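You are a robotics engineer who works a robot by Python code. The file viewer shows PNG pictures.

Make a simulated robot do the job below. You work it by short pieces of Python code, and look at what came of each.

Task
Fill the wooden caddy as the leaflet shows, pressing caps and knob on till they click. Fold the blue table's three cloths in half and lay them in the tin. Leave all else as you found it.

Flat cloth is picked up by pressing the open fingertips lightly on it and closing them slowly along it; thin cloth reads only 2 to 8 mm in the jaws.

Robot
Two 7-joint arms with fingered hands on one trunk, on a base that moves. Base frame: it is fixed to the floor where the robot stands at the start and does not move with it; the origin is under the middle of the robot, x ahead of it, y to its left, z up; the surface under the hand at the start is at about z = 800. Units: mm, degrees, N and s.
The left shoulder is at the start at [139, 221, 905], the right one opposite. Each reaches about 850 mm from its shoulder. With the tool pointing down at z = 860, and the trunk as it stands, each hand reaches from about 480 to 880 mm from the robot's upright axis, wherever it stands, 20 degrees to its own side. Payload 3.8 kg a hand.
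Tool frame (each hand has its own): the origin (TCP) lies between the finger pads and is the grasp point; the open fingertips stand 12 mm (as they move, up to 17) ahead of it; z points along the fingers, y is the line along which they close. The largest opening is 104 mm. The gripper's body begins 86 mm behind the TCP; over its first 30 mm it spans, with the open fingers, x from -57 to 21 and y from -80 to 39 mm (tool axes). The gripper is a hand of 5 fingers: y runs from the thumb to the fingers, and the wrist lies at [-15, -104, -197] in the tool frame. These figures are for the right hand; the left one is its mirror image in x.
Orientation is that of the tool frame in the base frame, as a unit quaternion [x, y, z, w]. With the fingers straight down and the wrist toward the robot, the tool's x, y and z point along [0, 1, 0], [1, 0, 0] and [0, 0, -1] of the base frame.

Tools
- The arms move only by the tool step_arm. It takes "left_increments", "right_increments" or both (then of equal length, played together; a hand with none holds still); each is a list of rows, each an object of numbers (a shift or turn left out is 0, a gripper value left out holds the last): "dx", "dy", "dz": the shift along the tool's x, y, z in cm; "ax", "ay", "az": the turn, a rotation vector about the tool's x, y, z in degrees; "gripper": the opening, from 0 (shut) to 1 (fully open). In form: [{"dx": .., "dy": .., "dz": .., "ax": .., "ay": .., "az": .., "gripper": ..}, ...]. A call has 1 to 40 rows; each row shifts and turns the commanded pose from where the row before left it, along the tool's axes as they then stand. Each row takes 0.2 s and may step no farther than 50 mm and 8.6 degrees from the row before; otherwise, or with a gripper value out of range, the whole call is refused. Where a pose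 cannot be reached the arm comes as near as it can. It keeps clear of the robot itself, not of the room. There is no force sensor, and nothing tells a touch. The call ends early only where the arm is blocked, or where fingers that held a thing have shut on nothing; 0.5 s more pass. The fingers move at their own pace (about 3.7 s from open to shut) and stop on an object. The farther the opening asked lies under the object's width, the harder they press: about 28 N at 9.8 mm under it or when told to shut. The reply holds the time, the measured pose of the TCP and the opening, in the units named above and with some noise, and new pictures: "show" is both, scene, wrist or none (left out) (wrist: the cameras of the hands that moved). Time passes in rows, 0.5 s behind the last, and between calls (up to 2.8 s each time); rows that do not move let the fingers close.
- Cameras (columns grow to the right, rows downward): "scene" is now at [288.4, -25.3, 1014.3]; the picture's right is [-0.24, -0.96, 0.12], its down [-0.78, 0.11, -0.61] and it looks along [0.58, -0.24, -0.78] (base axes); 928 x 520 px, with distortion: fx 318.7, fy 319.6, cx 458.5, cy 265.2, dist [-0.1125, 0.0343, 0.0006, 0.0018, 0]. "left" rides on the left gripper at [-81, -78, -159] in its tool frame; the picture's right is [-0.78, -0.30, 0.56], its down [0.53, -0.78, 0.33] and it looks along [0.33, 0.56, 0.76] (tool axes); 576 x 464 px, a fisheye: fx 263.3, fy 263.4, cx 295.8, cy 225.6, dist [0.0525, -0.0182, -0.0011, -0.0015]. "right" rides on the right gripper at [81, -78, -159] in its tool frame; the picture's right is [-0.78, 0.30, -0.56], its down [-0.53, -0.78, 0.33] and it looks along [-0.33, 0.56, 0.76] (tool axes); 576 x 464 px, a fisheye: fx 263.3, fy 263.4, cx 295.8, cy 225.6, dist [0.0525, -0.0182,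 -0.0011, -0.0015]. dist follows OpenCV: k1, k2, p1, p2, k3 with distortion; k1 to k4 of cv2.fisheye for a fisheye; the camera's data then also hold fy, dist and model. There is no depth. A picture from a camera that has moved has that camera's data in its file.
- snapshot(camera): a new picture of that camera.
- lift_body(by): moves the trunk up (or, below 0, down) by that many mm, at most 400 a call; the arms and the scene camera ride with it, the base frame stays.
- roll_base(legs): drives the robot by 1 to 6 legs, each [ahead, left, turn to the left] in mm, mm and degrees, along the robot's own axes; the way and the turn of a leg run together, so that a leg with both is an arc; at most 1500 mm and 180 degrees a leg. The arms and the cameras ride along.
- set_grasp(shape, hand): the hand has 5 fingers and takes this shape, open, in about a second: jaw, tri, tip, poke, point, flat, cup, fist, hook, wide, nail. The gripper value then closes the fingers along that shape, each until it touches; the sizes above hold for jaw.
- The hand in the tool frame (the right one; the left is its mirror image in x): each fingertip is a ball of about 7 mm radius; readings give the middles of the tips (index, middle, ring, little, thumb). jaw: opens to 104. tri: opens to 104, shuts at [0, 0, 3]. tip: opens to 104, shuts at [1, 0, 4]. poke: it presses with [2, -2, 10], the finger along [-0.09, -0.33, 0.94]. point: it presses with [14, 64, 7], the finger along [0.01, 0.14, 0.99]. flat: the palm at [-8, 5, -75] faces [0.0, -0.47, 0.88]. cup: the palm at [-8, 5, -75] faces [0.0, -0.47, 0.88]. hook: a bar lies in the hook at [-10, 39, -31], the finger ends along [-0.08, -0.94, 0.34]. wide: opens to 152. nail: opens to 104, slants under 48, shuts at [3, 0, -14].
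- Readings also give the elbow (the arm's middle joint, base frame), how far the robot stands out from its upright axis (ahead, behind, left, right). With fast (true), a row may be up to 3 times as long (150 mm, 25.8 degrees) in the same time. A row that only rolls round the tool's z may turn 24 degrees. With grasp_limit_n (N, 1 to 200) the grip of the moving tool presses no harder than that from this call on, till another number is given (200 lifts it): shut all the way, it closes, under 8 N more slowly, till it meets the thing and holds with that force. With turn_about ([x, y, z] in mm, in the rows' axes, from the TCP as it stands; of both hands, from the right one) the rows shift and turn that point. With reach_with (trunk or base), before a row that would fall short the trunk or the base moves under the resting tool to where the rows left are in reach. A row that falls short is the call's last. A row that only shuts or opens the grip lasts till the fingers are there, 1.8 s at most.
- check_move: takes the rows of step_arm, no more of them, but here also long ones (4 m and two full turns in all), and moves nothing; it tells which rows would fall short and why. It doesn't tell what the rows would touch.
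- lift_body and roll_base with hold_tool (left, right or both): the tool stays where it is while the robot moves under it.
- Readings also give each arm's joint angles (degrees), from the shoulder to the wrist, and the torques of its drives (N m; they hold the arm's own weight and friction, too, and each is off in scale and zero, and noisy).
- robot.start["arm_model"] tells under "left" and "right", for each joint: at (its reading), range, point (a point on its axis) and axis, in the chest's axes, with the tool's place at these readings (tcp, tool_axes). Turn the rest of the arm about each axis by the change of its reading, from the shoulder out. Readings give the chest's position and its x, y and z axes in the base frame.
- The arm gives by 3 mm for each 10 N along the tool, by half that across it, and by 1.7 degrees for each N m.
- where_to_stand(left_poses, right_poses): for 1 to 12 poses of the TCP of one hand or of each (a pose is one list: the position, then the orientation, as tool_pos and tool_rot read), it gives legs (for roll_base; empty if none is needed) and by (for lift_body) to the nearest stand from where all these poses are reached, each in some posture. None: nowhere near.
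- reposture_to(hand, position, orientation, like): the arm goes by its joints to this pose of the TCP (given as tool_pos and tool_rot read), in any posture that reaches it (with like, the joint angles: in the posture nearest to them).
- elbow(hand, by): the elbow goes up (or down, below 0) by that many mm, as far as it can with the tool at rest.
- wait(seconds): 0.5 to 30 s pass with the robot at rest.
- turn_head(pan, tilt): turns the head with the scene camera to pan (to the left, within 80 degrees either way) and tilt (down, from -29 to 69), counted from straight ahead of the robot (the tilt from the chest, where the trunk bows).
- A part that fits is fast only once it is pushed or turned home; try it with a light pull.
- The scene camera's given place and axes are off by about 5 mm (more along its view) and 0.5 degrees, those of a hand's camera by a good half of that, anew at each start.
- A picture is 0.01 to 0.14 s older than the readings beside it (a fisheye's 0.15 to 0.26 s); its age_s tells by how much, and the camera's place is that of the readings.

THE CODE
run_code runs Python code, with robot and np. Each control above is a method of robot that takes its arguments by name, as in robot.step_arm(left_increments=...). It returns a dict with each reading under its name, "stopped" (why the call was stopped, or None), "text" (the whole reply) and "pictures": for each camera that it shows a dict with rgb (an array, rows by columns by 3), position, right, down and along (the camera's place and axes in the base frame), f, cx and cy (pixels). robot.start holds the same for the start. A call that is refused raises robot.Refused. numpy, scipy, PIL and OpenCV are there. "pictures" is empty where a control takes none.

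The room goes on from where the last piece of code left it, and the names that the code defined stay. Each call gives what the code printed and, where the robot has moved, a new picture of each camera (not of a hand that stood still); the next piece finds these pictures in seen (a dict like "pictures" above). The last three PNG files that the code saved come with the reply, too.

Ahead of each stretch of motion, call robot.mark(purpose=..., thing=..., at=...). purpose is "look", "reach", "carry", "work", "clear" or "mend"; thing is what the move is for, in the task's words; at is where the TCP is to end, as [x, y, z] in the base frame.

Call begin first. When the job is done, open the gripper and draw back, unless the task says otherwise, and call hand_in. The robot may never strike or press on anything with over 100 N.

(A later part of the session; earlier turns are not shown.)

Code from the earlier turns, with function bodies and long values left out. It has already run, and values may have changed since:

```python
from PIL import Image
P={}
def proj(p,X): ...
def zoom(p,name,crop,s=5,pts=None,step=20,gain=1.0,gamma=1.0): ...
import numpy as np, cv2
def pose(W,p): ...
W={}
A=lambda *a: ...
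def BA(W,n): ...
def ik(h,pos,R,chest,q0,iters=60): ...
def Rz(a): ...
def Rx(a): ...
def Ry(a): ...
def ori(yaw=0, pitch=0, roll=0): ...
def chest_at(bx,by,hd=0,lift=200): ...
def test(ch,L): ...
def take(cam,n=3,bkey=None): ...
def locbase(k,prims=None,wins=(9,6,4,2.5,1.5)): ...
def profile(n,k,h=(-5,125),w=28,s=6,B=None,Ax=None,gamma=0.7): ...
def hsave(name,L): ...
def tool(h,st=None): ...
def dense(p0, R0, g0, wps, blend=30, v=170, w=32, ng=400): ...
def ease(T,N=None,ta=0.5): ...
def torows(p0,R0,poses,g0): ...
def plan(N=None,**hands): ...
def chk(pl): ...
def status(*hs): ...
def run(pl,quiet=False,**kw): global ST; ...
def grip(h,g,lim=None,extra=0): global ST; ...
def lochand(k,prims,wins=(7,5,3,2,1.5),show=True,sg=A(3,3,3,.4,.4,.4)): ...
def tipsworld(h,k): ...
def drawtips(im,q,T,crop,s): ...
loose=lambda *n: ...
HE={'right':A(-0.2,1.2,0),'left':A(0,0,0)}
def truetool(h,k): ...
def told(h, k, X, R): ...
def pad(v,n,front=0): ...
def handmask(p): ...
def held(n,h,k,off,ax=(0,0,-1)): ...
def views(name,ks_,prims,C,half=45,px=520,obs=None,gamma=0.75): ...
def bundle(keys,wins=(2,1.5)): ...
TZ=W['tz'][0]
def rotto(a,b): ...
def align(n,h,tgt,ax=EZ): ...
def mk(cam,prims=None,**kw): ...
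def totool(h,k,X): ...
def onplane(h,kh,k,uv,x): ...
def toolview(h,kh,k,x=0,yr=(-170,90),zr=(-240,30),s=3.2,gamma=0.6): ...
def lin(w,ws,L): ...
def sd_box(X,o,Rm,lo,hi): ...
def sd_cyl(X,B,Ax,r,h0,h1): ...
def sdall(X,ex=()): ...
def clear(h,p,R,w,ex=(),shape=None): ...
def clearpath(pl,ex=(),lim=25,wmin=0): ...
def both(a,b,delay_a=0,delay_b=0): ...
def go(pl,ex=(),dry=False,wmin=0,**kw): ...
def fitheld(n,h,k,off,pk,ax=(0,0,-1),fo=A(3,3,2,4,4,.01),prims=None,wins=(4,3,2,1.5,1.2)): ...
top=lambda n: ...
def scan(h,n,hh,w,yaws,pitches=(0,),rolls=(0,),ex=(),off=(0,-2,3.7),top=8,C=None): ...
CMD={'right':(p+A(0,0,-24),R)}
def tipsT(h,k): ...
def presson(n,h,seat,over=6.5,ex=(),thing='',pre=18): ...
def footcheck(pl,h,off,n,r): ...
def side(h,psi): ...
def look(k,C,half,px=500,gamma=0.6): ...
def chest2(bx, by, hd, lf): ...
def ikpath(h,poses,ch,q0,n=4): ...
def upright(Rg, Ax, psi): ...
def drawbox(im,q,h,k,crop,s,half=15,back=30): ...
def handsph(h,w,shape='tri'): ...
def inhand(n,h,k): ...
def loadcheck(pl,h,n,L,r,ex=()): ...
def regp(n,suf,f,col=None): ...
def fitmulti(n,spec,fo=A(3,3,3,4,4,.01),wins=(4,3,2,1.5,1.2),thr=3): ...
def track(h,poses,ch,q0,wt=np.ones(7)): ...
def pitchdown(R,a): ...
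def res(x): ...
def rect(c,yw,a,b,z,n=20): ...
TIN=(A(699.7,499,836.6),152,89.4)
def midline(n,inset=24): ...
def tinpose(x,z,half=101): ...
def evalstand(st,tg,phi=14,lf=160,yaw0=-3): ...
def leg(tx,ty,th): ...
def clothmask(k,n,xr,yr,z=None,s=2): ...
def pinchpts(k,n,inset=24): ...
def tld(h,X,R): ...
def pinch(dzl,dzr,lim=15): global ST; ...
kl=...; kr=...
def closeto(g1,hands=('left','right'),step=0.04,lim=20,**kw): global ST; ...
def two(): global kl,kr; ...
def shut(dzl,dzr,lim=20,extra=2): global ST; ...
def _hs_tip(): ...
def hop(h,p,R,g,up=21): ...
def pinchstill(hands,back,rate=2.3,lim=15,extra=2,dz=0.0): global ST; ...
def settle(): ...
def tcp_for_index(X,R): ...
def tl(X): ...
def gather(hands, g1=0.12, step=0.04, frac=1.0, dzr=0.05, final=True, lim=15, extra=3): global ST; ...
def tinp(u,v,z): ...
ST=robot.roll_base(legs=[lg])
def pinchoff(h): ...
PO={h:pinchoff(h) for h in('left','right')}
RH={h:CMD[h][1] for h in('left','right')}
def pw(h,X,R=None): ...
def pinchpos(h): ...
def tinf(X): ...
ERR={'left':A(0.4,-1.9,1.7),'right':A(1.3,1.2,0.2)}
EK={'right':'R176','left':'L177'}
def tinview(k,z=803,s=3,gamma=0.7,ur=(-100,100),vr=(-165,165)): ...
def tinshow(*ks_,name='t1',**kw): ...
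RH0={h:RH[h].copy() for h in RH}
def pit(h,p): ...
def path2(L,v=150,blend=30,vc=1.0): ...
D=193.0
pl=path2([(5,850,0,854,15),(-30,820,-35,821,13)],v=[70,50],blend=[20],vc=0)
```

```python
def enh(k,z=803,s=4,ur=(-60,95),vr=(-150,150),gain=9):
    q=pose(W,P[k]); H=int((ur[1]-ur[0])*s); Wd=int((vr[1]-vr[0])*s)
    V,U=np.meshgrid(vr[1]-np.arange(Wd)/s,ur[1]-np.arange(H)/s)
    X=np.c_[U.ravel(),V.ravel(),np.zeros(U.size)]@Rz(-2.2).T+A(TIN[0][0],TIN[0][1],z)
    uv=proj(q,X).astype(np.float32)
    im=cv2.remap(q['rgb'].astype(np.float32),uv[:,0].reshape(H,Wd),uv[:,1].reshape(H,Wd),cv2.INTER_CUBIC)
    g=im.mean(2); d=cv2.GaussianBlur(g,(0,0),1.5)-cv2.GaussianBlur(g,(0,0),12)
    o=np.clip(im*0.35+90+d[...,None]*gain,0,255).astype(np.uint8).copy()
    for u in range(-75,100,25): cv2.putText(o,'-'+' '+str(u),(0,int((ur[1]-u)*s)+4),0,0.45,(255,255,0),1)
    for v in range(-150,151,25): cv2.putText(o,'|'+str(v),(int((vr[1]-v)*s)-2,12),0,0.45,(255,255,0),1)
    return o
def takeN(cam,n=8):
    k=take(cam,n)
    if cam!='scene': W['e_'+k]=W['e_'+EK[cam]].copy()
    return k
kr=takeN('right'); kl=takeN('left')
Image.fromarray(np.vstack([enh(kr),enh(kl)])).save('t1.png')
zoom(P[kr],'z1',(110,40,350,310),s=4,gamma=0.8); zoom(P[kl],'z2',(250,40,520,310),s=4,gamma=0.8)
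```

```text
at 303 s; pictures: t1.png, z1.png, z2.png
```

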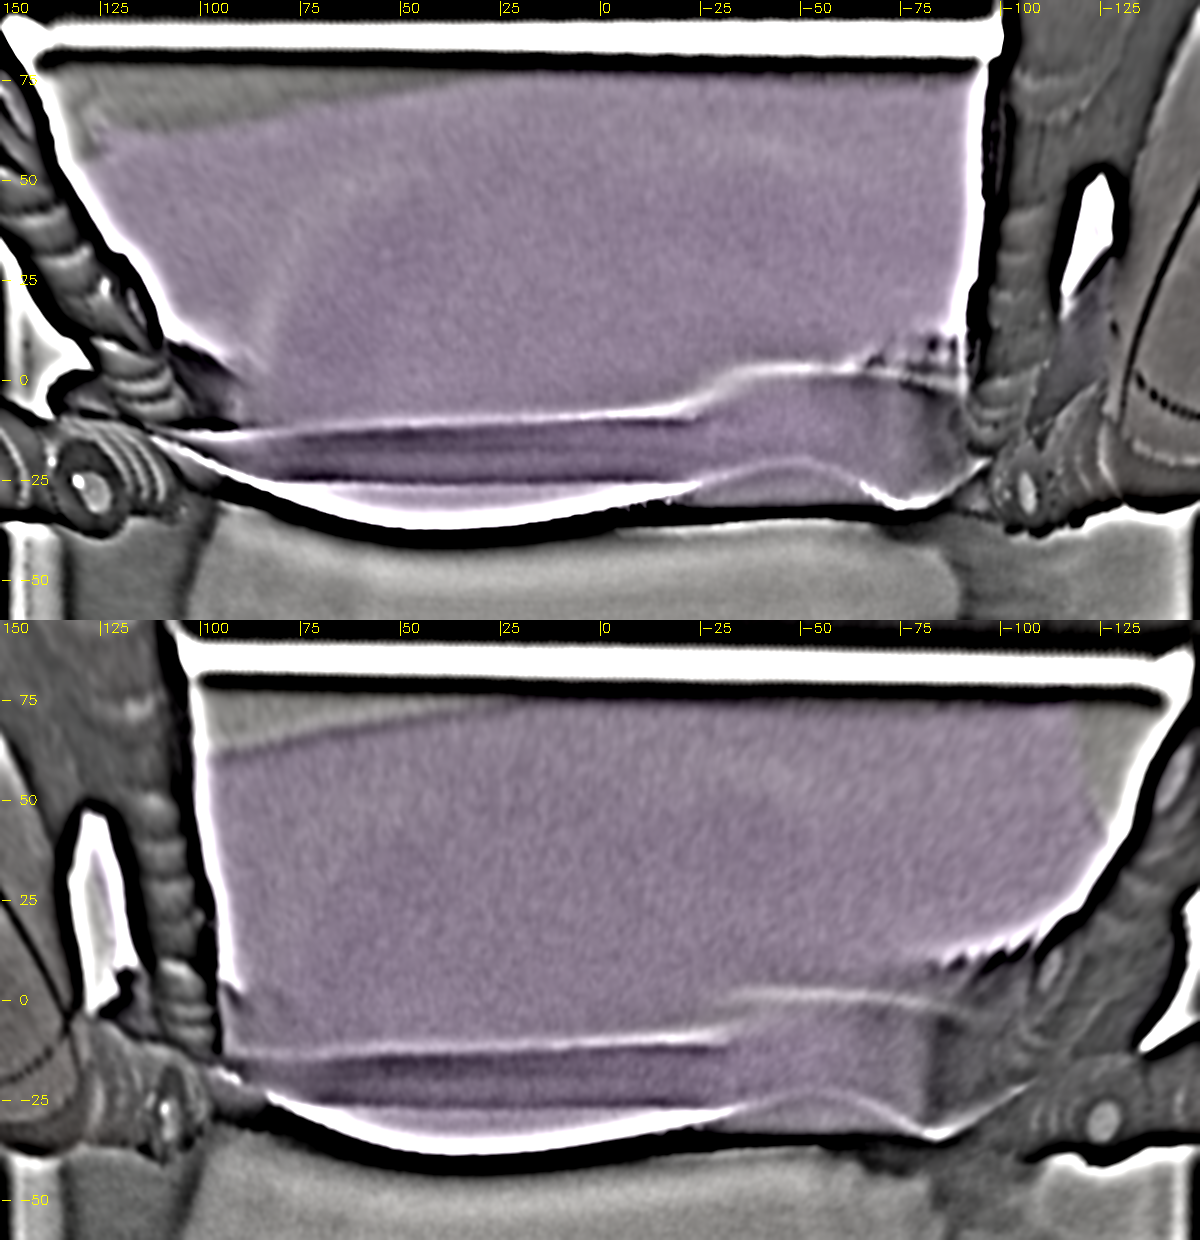

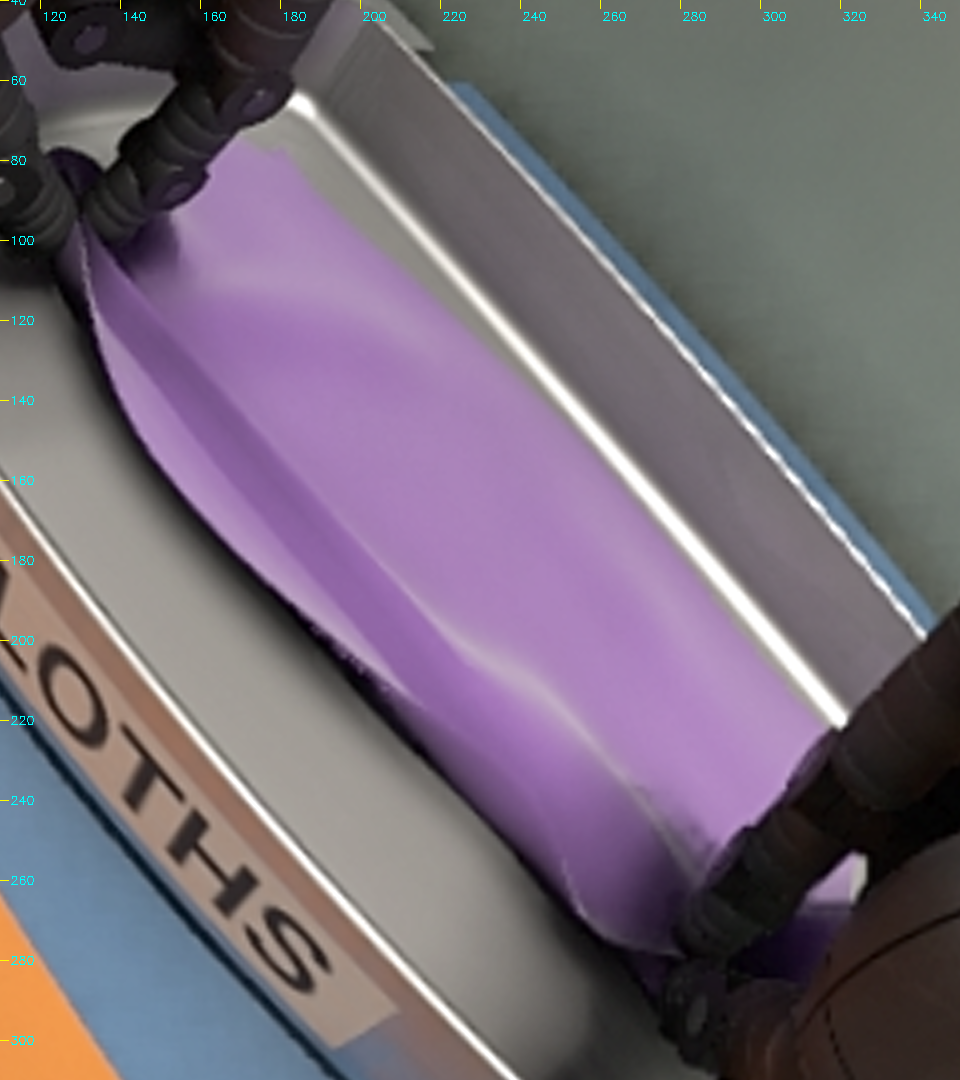

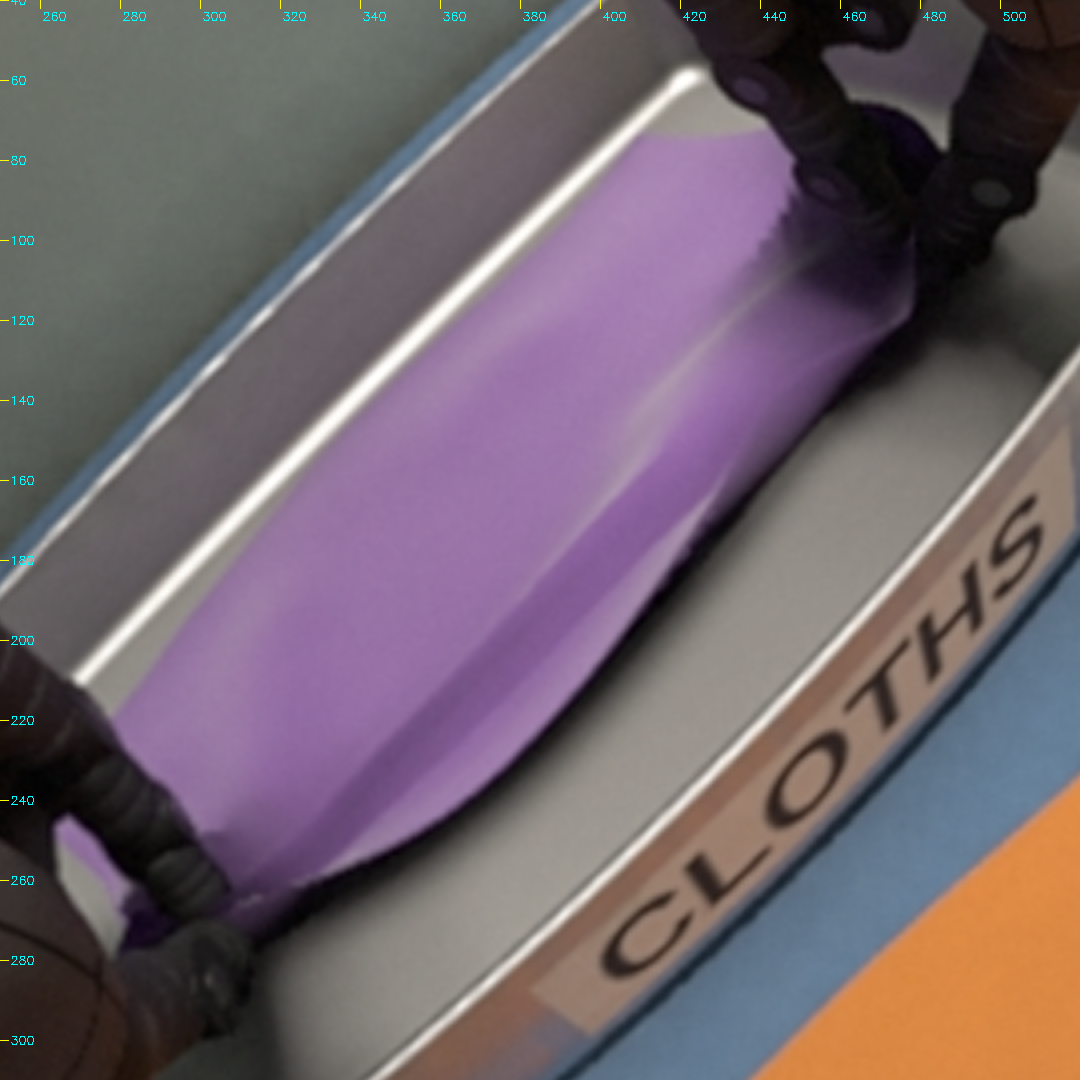

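```python
def release(uL,uR,z0,p0,g1=0.24,z1=895,du=25,p1=0,g2=0.5):
    A_={}
    for h in('left','right'):
        X=pinchpos(h); p,R=CMD[h]; Xc=p+ERR[h]+R@(A(*HE[h])+PO[h])
        R1=pit(h,p0); R2=pit(h,p1)
        A_[h]=dict(wps=[(pw(h,Xc+A(0,0,2),R1),R1,g1),(pw(h,Xc+A(0,0,30),R2),R2,g1+0.06),(pw(h,A(Xc[0]+du,Xc[1],z1),R2),R2,g2)],v=[20,60,90],blend=[1,10],start=CMD[h])
    return plan(**A_)
pl=release(0,0,0,6,g1=0.26,du=30,z1=890)
robot.mark(purpose="clear", thing="purple cloth", at=pl['right'][1][-1][0].round().tolist())
if go(pl):
    for h in('left','right'): CMD[h]=pl[h][1][-1][:2]
    settle(); kr=takeN('right',5); kl=takeN('left',5); ks=take('scene')
    tinshow(kr,kl)
    Image.fromarray(np.vstack([enh(kr,ur=(-75,95)),enh(kl,ur=(-75,95))])).save('t2.png')
    views('v2',[ks],[],tinp(0,0,820),half=170,px=1000,gamma=0.7)
```

```text
left 13 rows; near: {'table': (11.8, 'thumb', 0), 'tin': (5.4, 'thumb', 0)}
  right 13 rows; near: {'table': (13.6, 'thumb', 0), 'tin': (6.9, 'thumb', 0)}
  hand-hand (39, 9)
  left miss [ 0.08  1.19 -1.07] [-0.32  0.04  0.  ]
  right miss [-0.55  2.44 -0.21] [-0.16 -0.02  0.16]
  left [702.3 601.3 892.1] w 49.7 q [90.6, 46.9, -76.7, 75.9, 71.3, -59.2, 17.7] elb [310.0, 781.1, 1074.0]
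  right [694.6 406.7 892.4] w 50.8 q [94.7, 6.4, -82.0, 57.8, 58.9, -62.9, 38.6] elb [359.0, 138.9, 1079.0]
  t 306.4 stopped None chest [37.0, 376.5, 1113.0]
at 306 s; pictures: scene, right, left, t1.png, t2.png, v2.png
```

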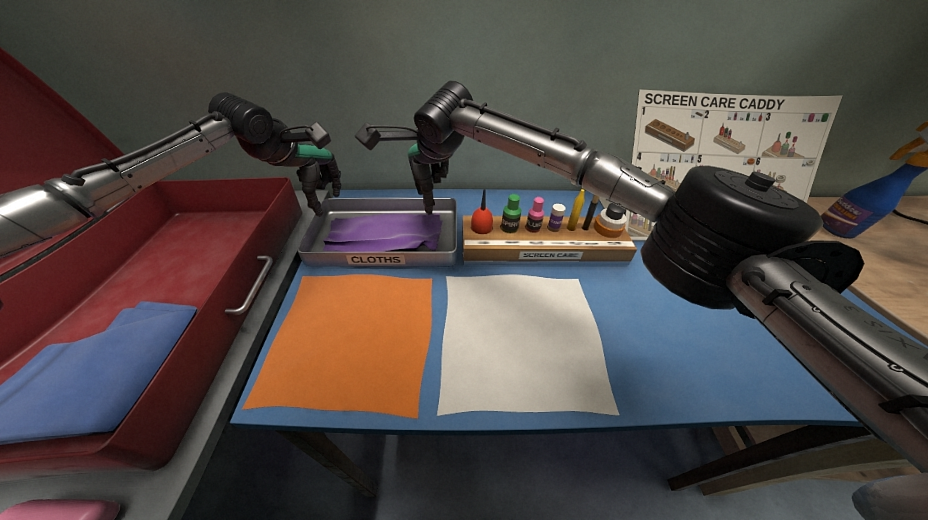

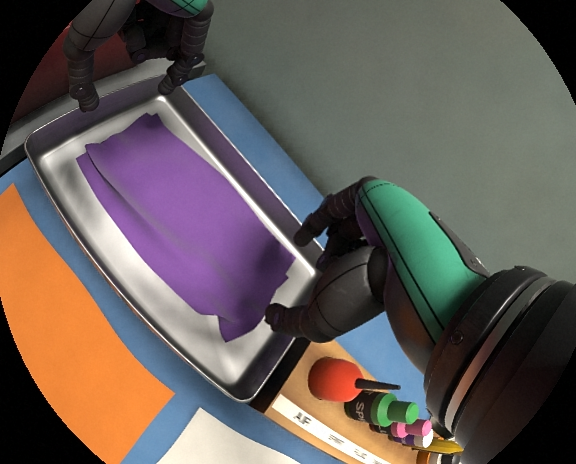

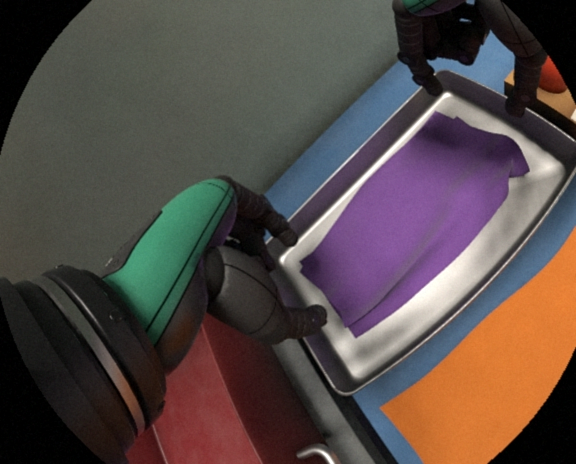

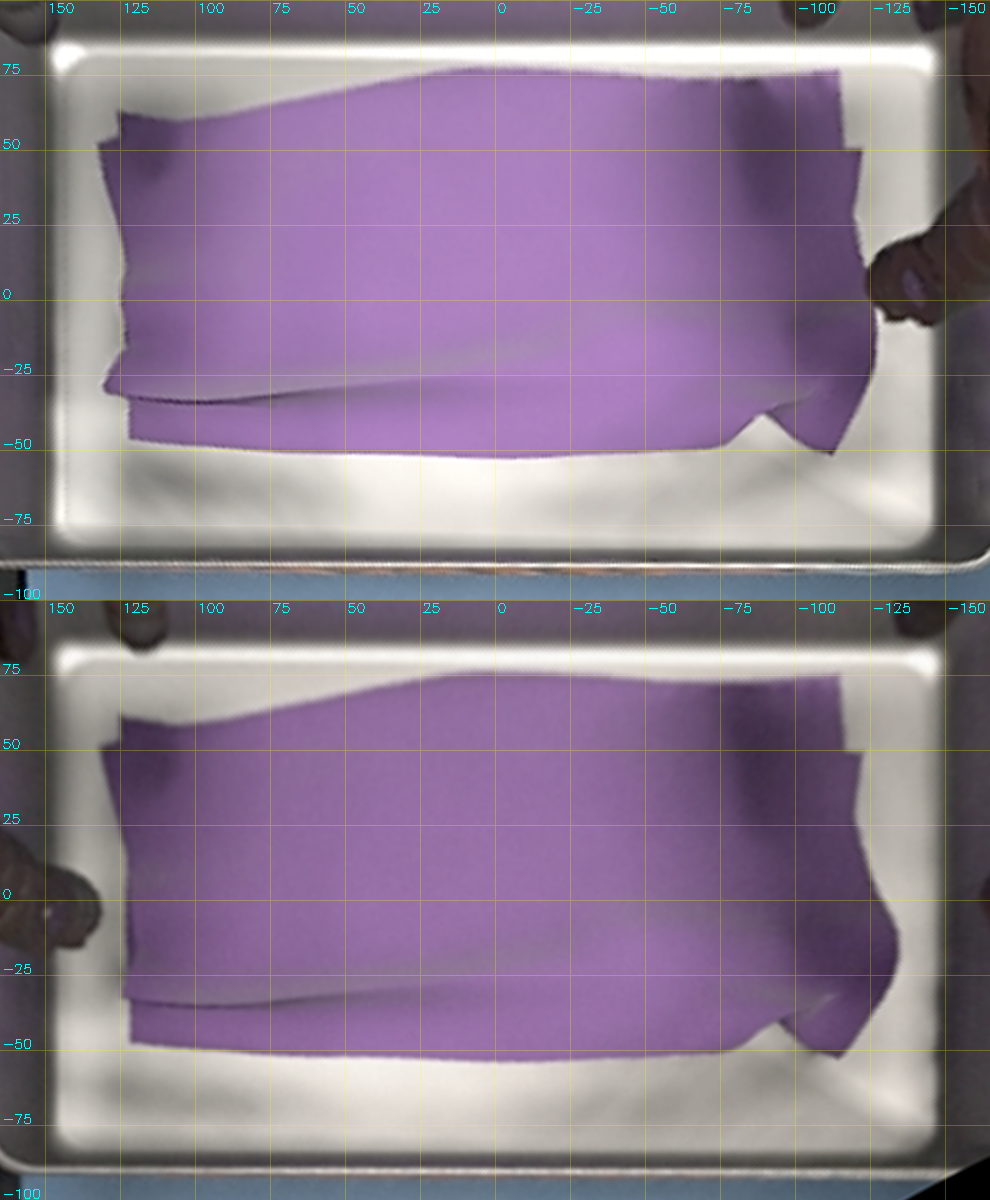

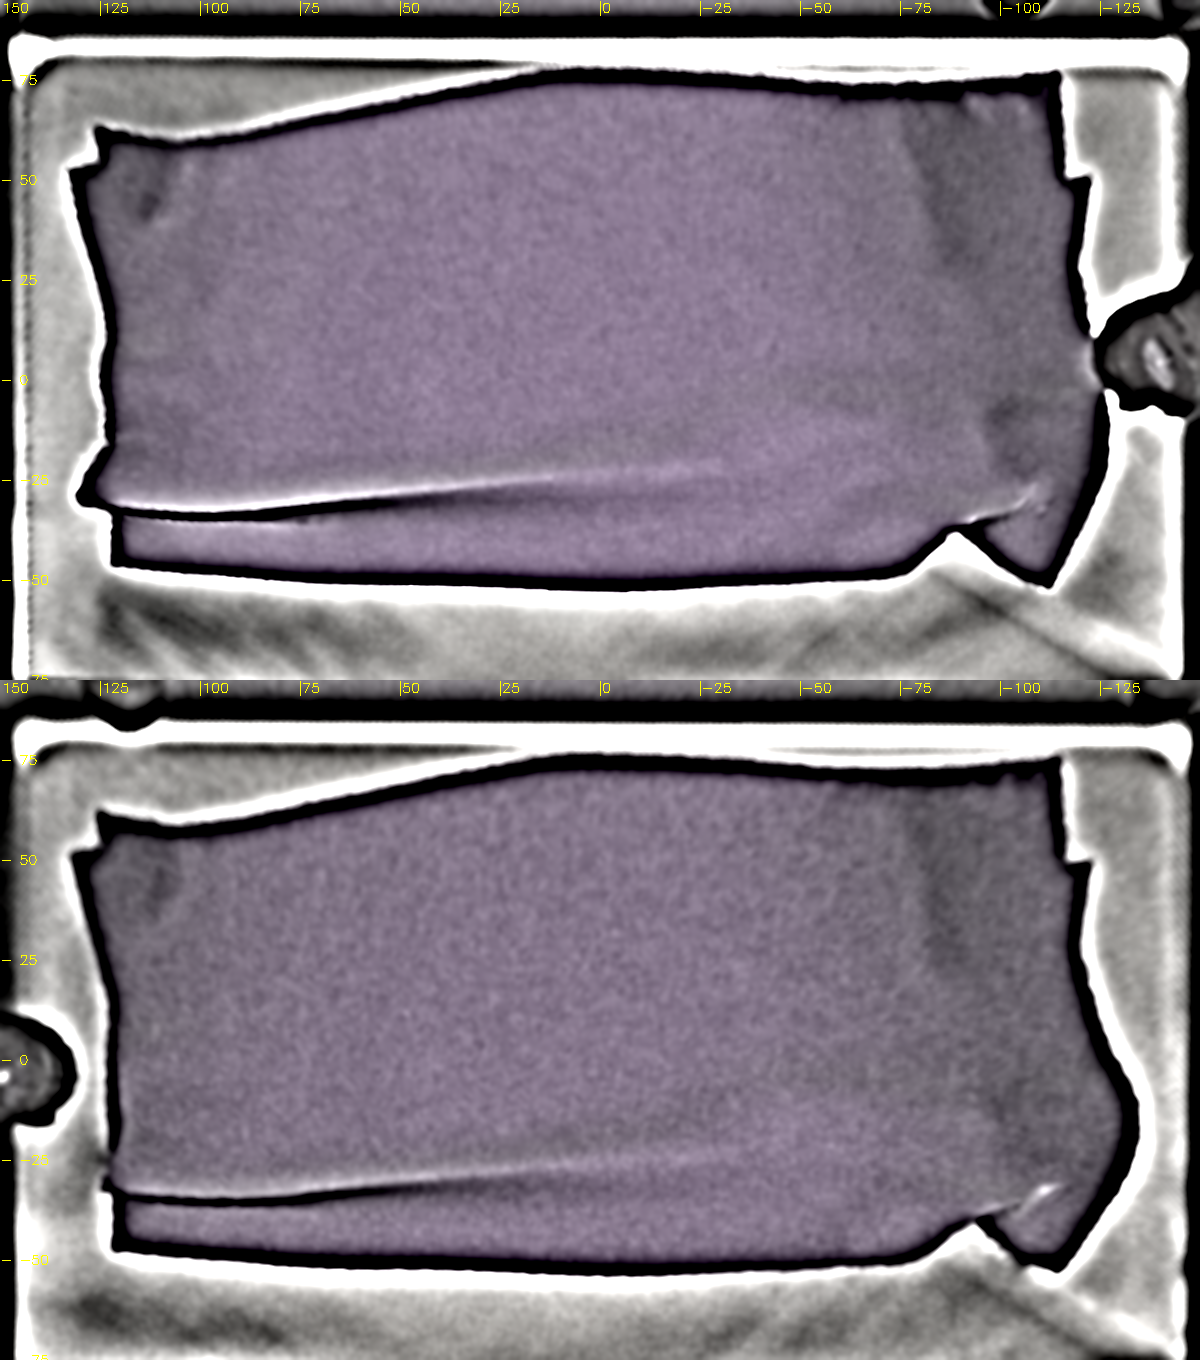

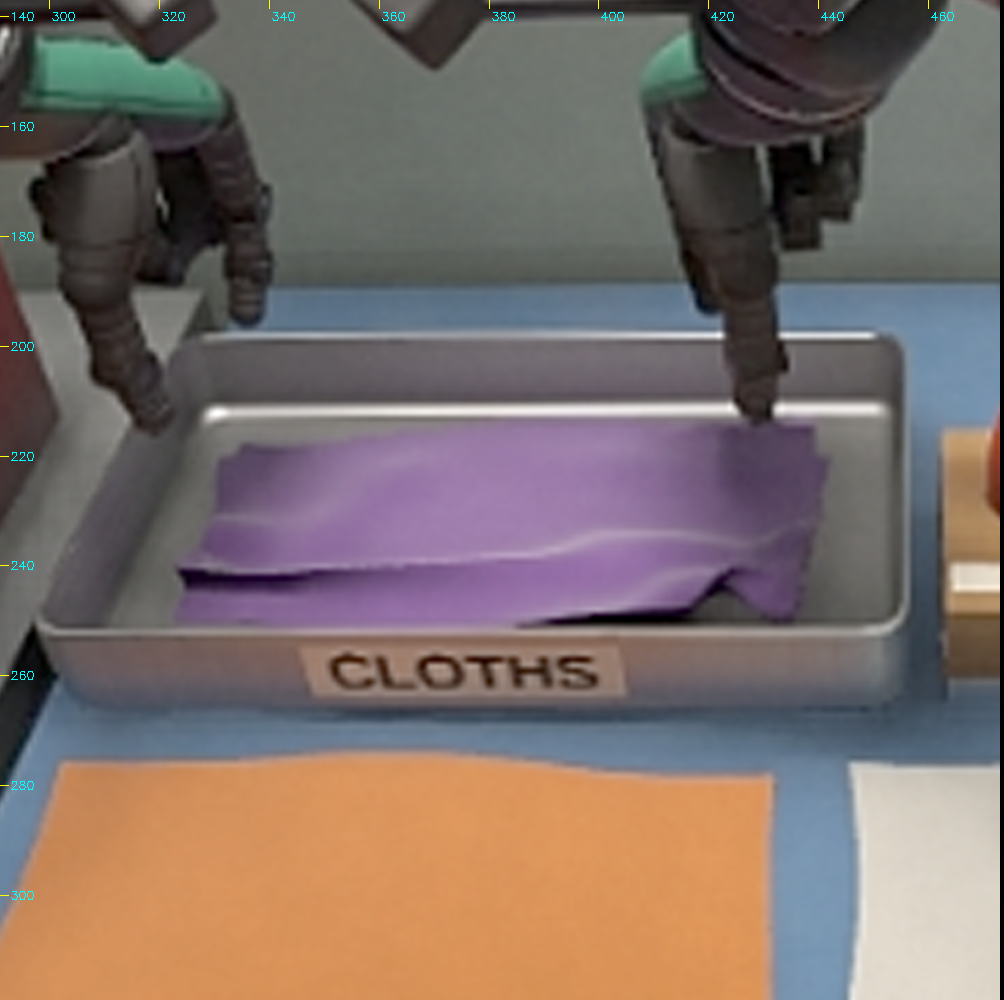

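```python
lochand(kr,['cw','co','box','strip']); print(W['e_'+kr])
Rd=ori(4,-8); IDX=A(0,43,4.3)
def tlr(X,R=Rd): return A(*X)-R@IDX-ERR['right']-R@A(*HE['right'])
a0=tlr(tinp(26,-106,TZ+8.0))
pl=plan(right=dict(wps=[(a0+A(0,0,30),Rd,0.7),(a0+A(0,0,8),Rd,0.7),(a0,Rd,0.7)],blend=8,v=[80,50,15],start=CMD['right']))
robot.mark(purpose="mend", thing="purple cloth", at=a0.round().tolist())
t0=np.array(ST['right_joint torques'])
if go(pl,ex=('table',)):
    CMD['right']=(a0,Rd); print(ST['right_fingertips'],t0,ST['right_joint torques'])
    settle(); kr=takeN('right',3); kl=takeN('left',3)
    tinshow(kr,kl); views('v1',[kl,kr],[],tinp(26,-106,808),half=60,px=700,gamma=0.6)
```

```text
R190 e [1.29 0.97 0.51 0.1  0.03 0.01] {'R190': (159, 0.12)} sd [0.24 0.23 0.48 0.16 0.17 0.04]
[1.29 0.97 0.51 0.1  0.03 0.01]
  right 11 rows; near: {'tin': (-3.6, 'middle', 10), 'caddy': (12.6, 'little', 10)}
  hand-hand (63, 3)
  right miss [0.17 2.46 1.49] [-0.19 -0.05  0.24]
  right [675.9 391.4 820.1] w 74.5 q [90.3, 3.8, -85.5, 53.0, 58.1, -66.1, 47.8] elb [356.0, 153.1, 1053.9]
  t 308.8 stopped None chest [36.7, 376.5, 1112.8]
[[-0.7, 42.9, 3.9], [-9.5, -4.3, -47.3], [-24.8, -7.0, -54.8], [-35.7, -7.8, -61.7], [0.3, -43.6, 2.7]] [16.03  0.36  4.56  0.92 -0.3   0.55  0.11] [14.64, 0.12, 3.72, 0.84, -0.18, 0.28, 0.1]
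at 309 s; pictures: scene, right, t1.png, v1.png
```

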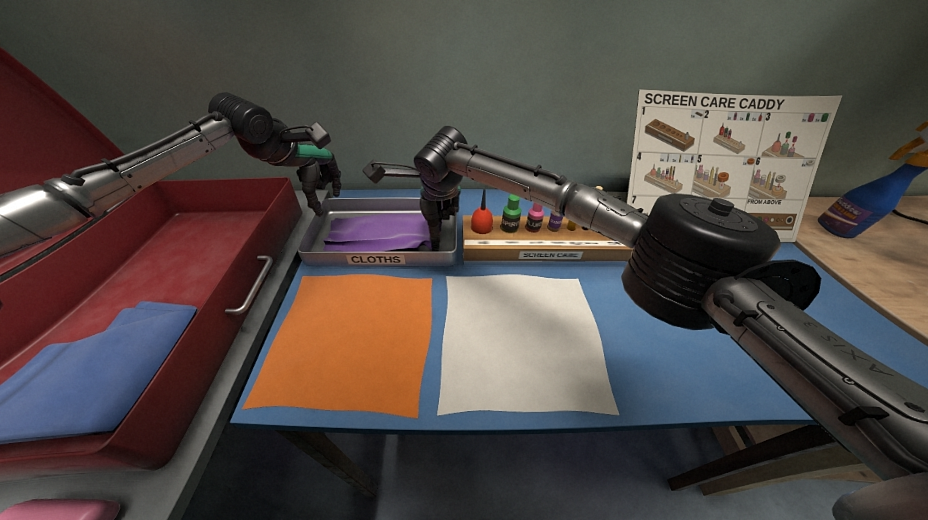

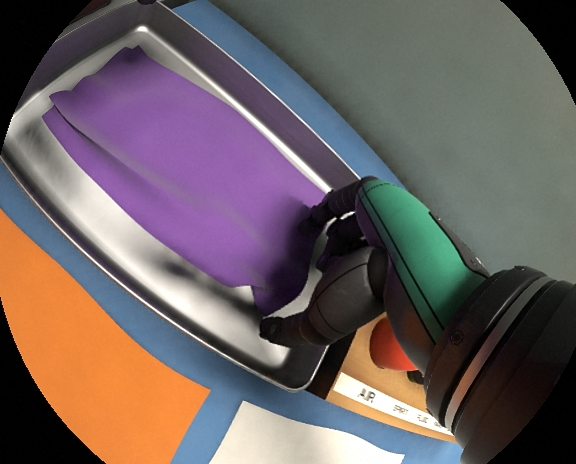

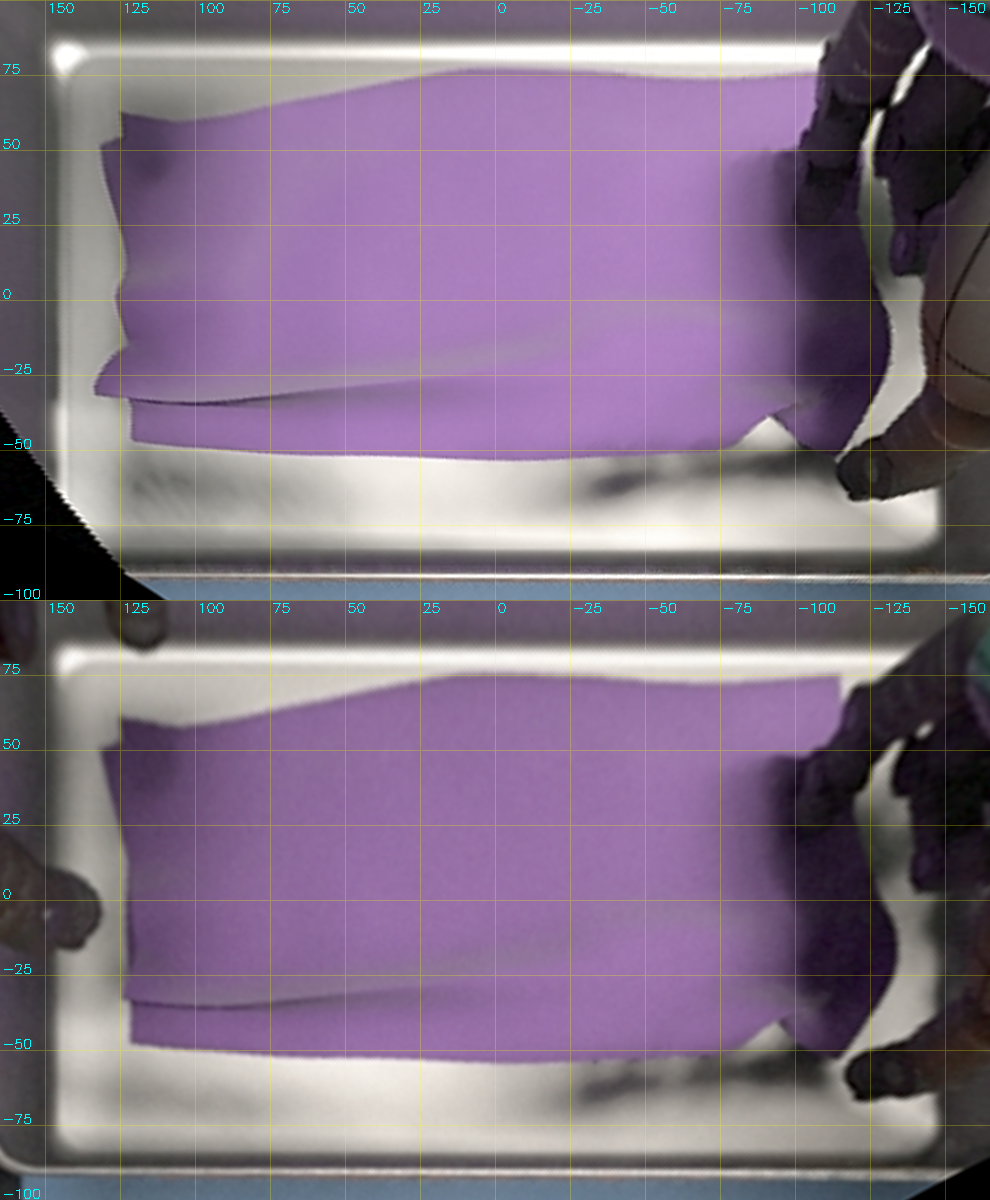

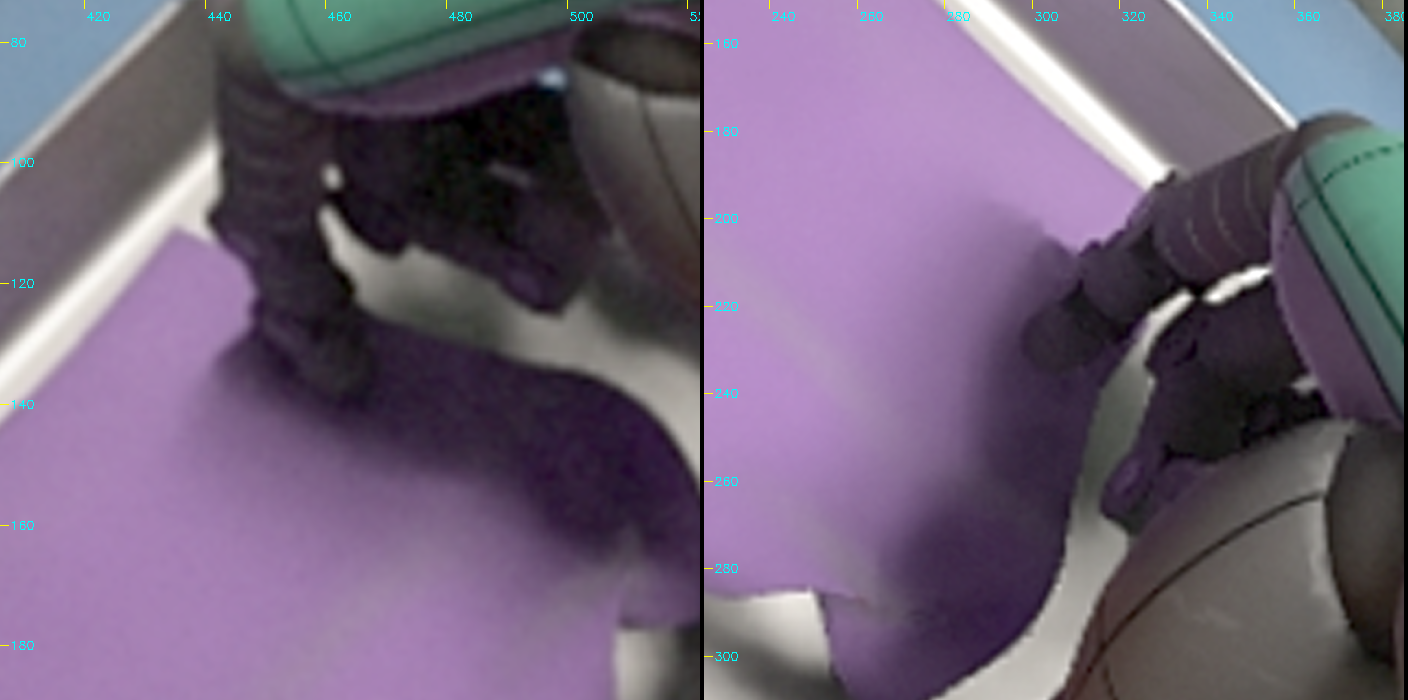

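```python
a1=a0+Rz(-2.2)@A(13,2,0)+A(0,0,0.8)
pl=plan(right=dict(wps=[(a0+A(0.5,0,0.8),Rd),(a1,Rd)],blend=0.3,v=25,start=CMD['right']))
robot.mark(purpose="mend", thing="purple cloth", at=a1.round().tolist())
if go(pl,ex=('table',)):
    CMD['right']=(a1,Rd)
    settle(); kr=takeN('right',3); kl=takeN('left',3)
    tinshow(kr,kl)
```

```text
right 6 rows; near: {'caddy': (13.1, 'little', 0), 'tin': (-3.0, 'middle', 0)}
  hand-hand (78, 1)
  right miss [-0.6   2.46  0.89] [-0.11 -0.13  0.23]
  right [688.2 392.9 820.3] w 74.5 q [90.4, 0.7, -84.7, 46.6, 58.9, -64.7, 44.4] elb [356.1, 168.9, 1055.9]
  t 310.4 stopped None chest [36.7, 376.5, 1112.8]
at 310 s; pictures: scene, right, t1.png
```

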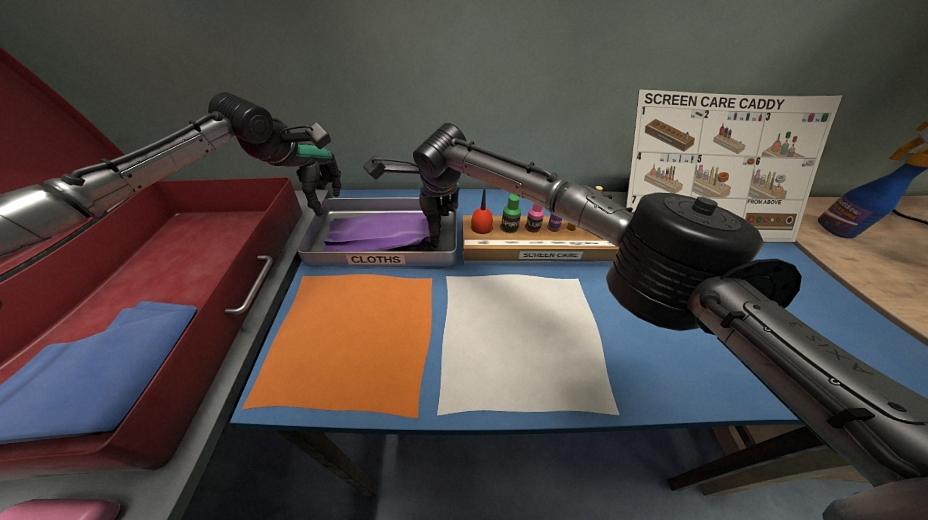

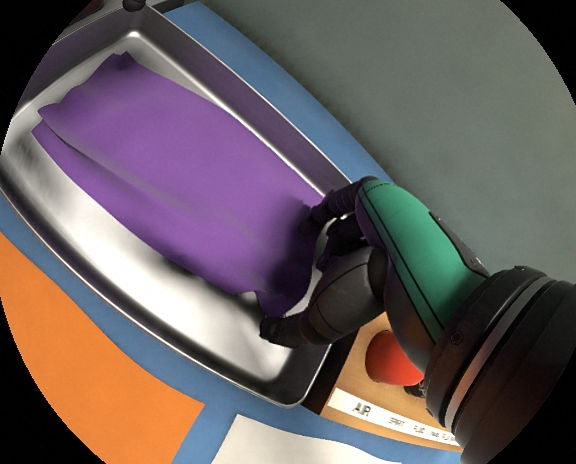

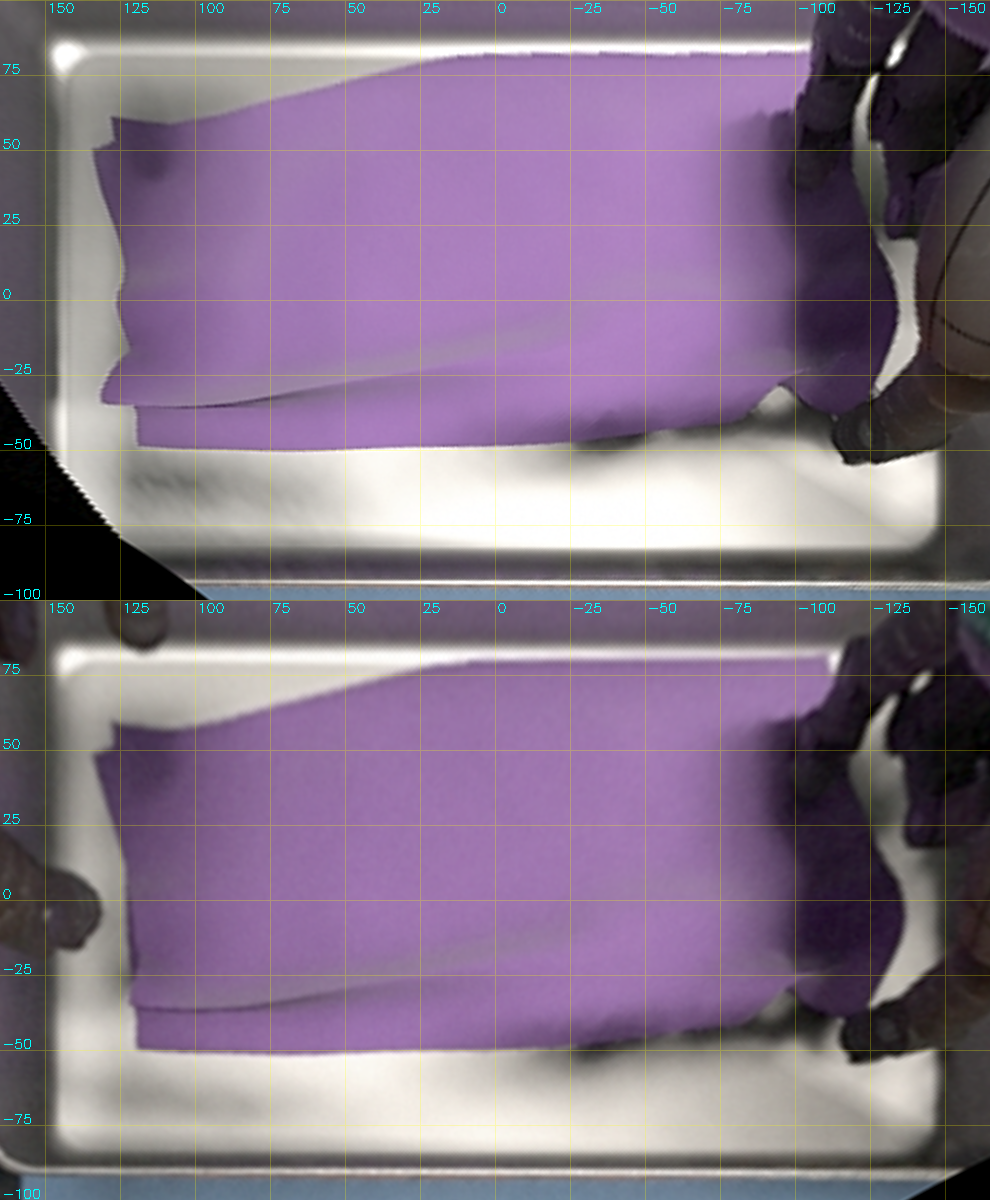

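```python
a2=a1+Rz(-2.2)@A(11,1,0)+A(0,0,0.1)
a3=a2+A(-8,6,72)
pl=plan(right=dict(wps=[(a2,Rd),(a2+A(0,0,25),Rd),(a3,ori(10,0),0.62)],blend=[0.3,10],v=[25,60,100],start=CMD['right']))
robot.mark(purpose="mend", thing="purple cloth", at=a3.round().tolist())
if go(pl,ex=('table',)):
    CMD['right']=(a3,ori(10,0))
    settle(); kr=takeN('right',3); kl=takeN('left',3); ks=take('scene')
    tinshow(kr,kl); views('v2',[ks],[],tinp(0,0,820),half=170,px=1000,gamma=0.7)
```

```text
right 10 rows; near: {'caddy': (15.6, 'little', 0), 'tin': (-2.8, 'middle', 0)}
  hand-hand (62, 7)
  right miss [-0.33  2.38  0.29] [-0.16 -0.01 -0.02]
  right [691.5 399.4 891.8] w 65.5 q [95.6, 7.6, -84.2, 60.5, 57.3, -64.4, 45.8] elb [359.0, 133.0, 1082.1]
  t 312.9 stopped None chest [36.9, 376.5, 1113.0]
at 313 s; pictures: scene, right, t1.png, v2.png
```

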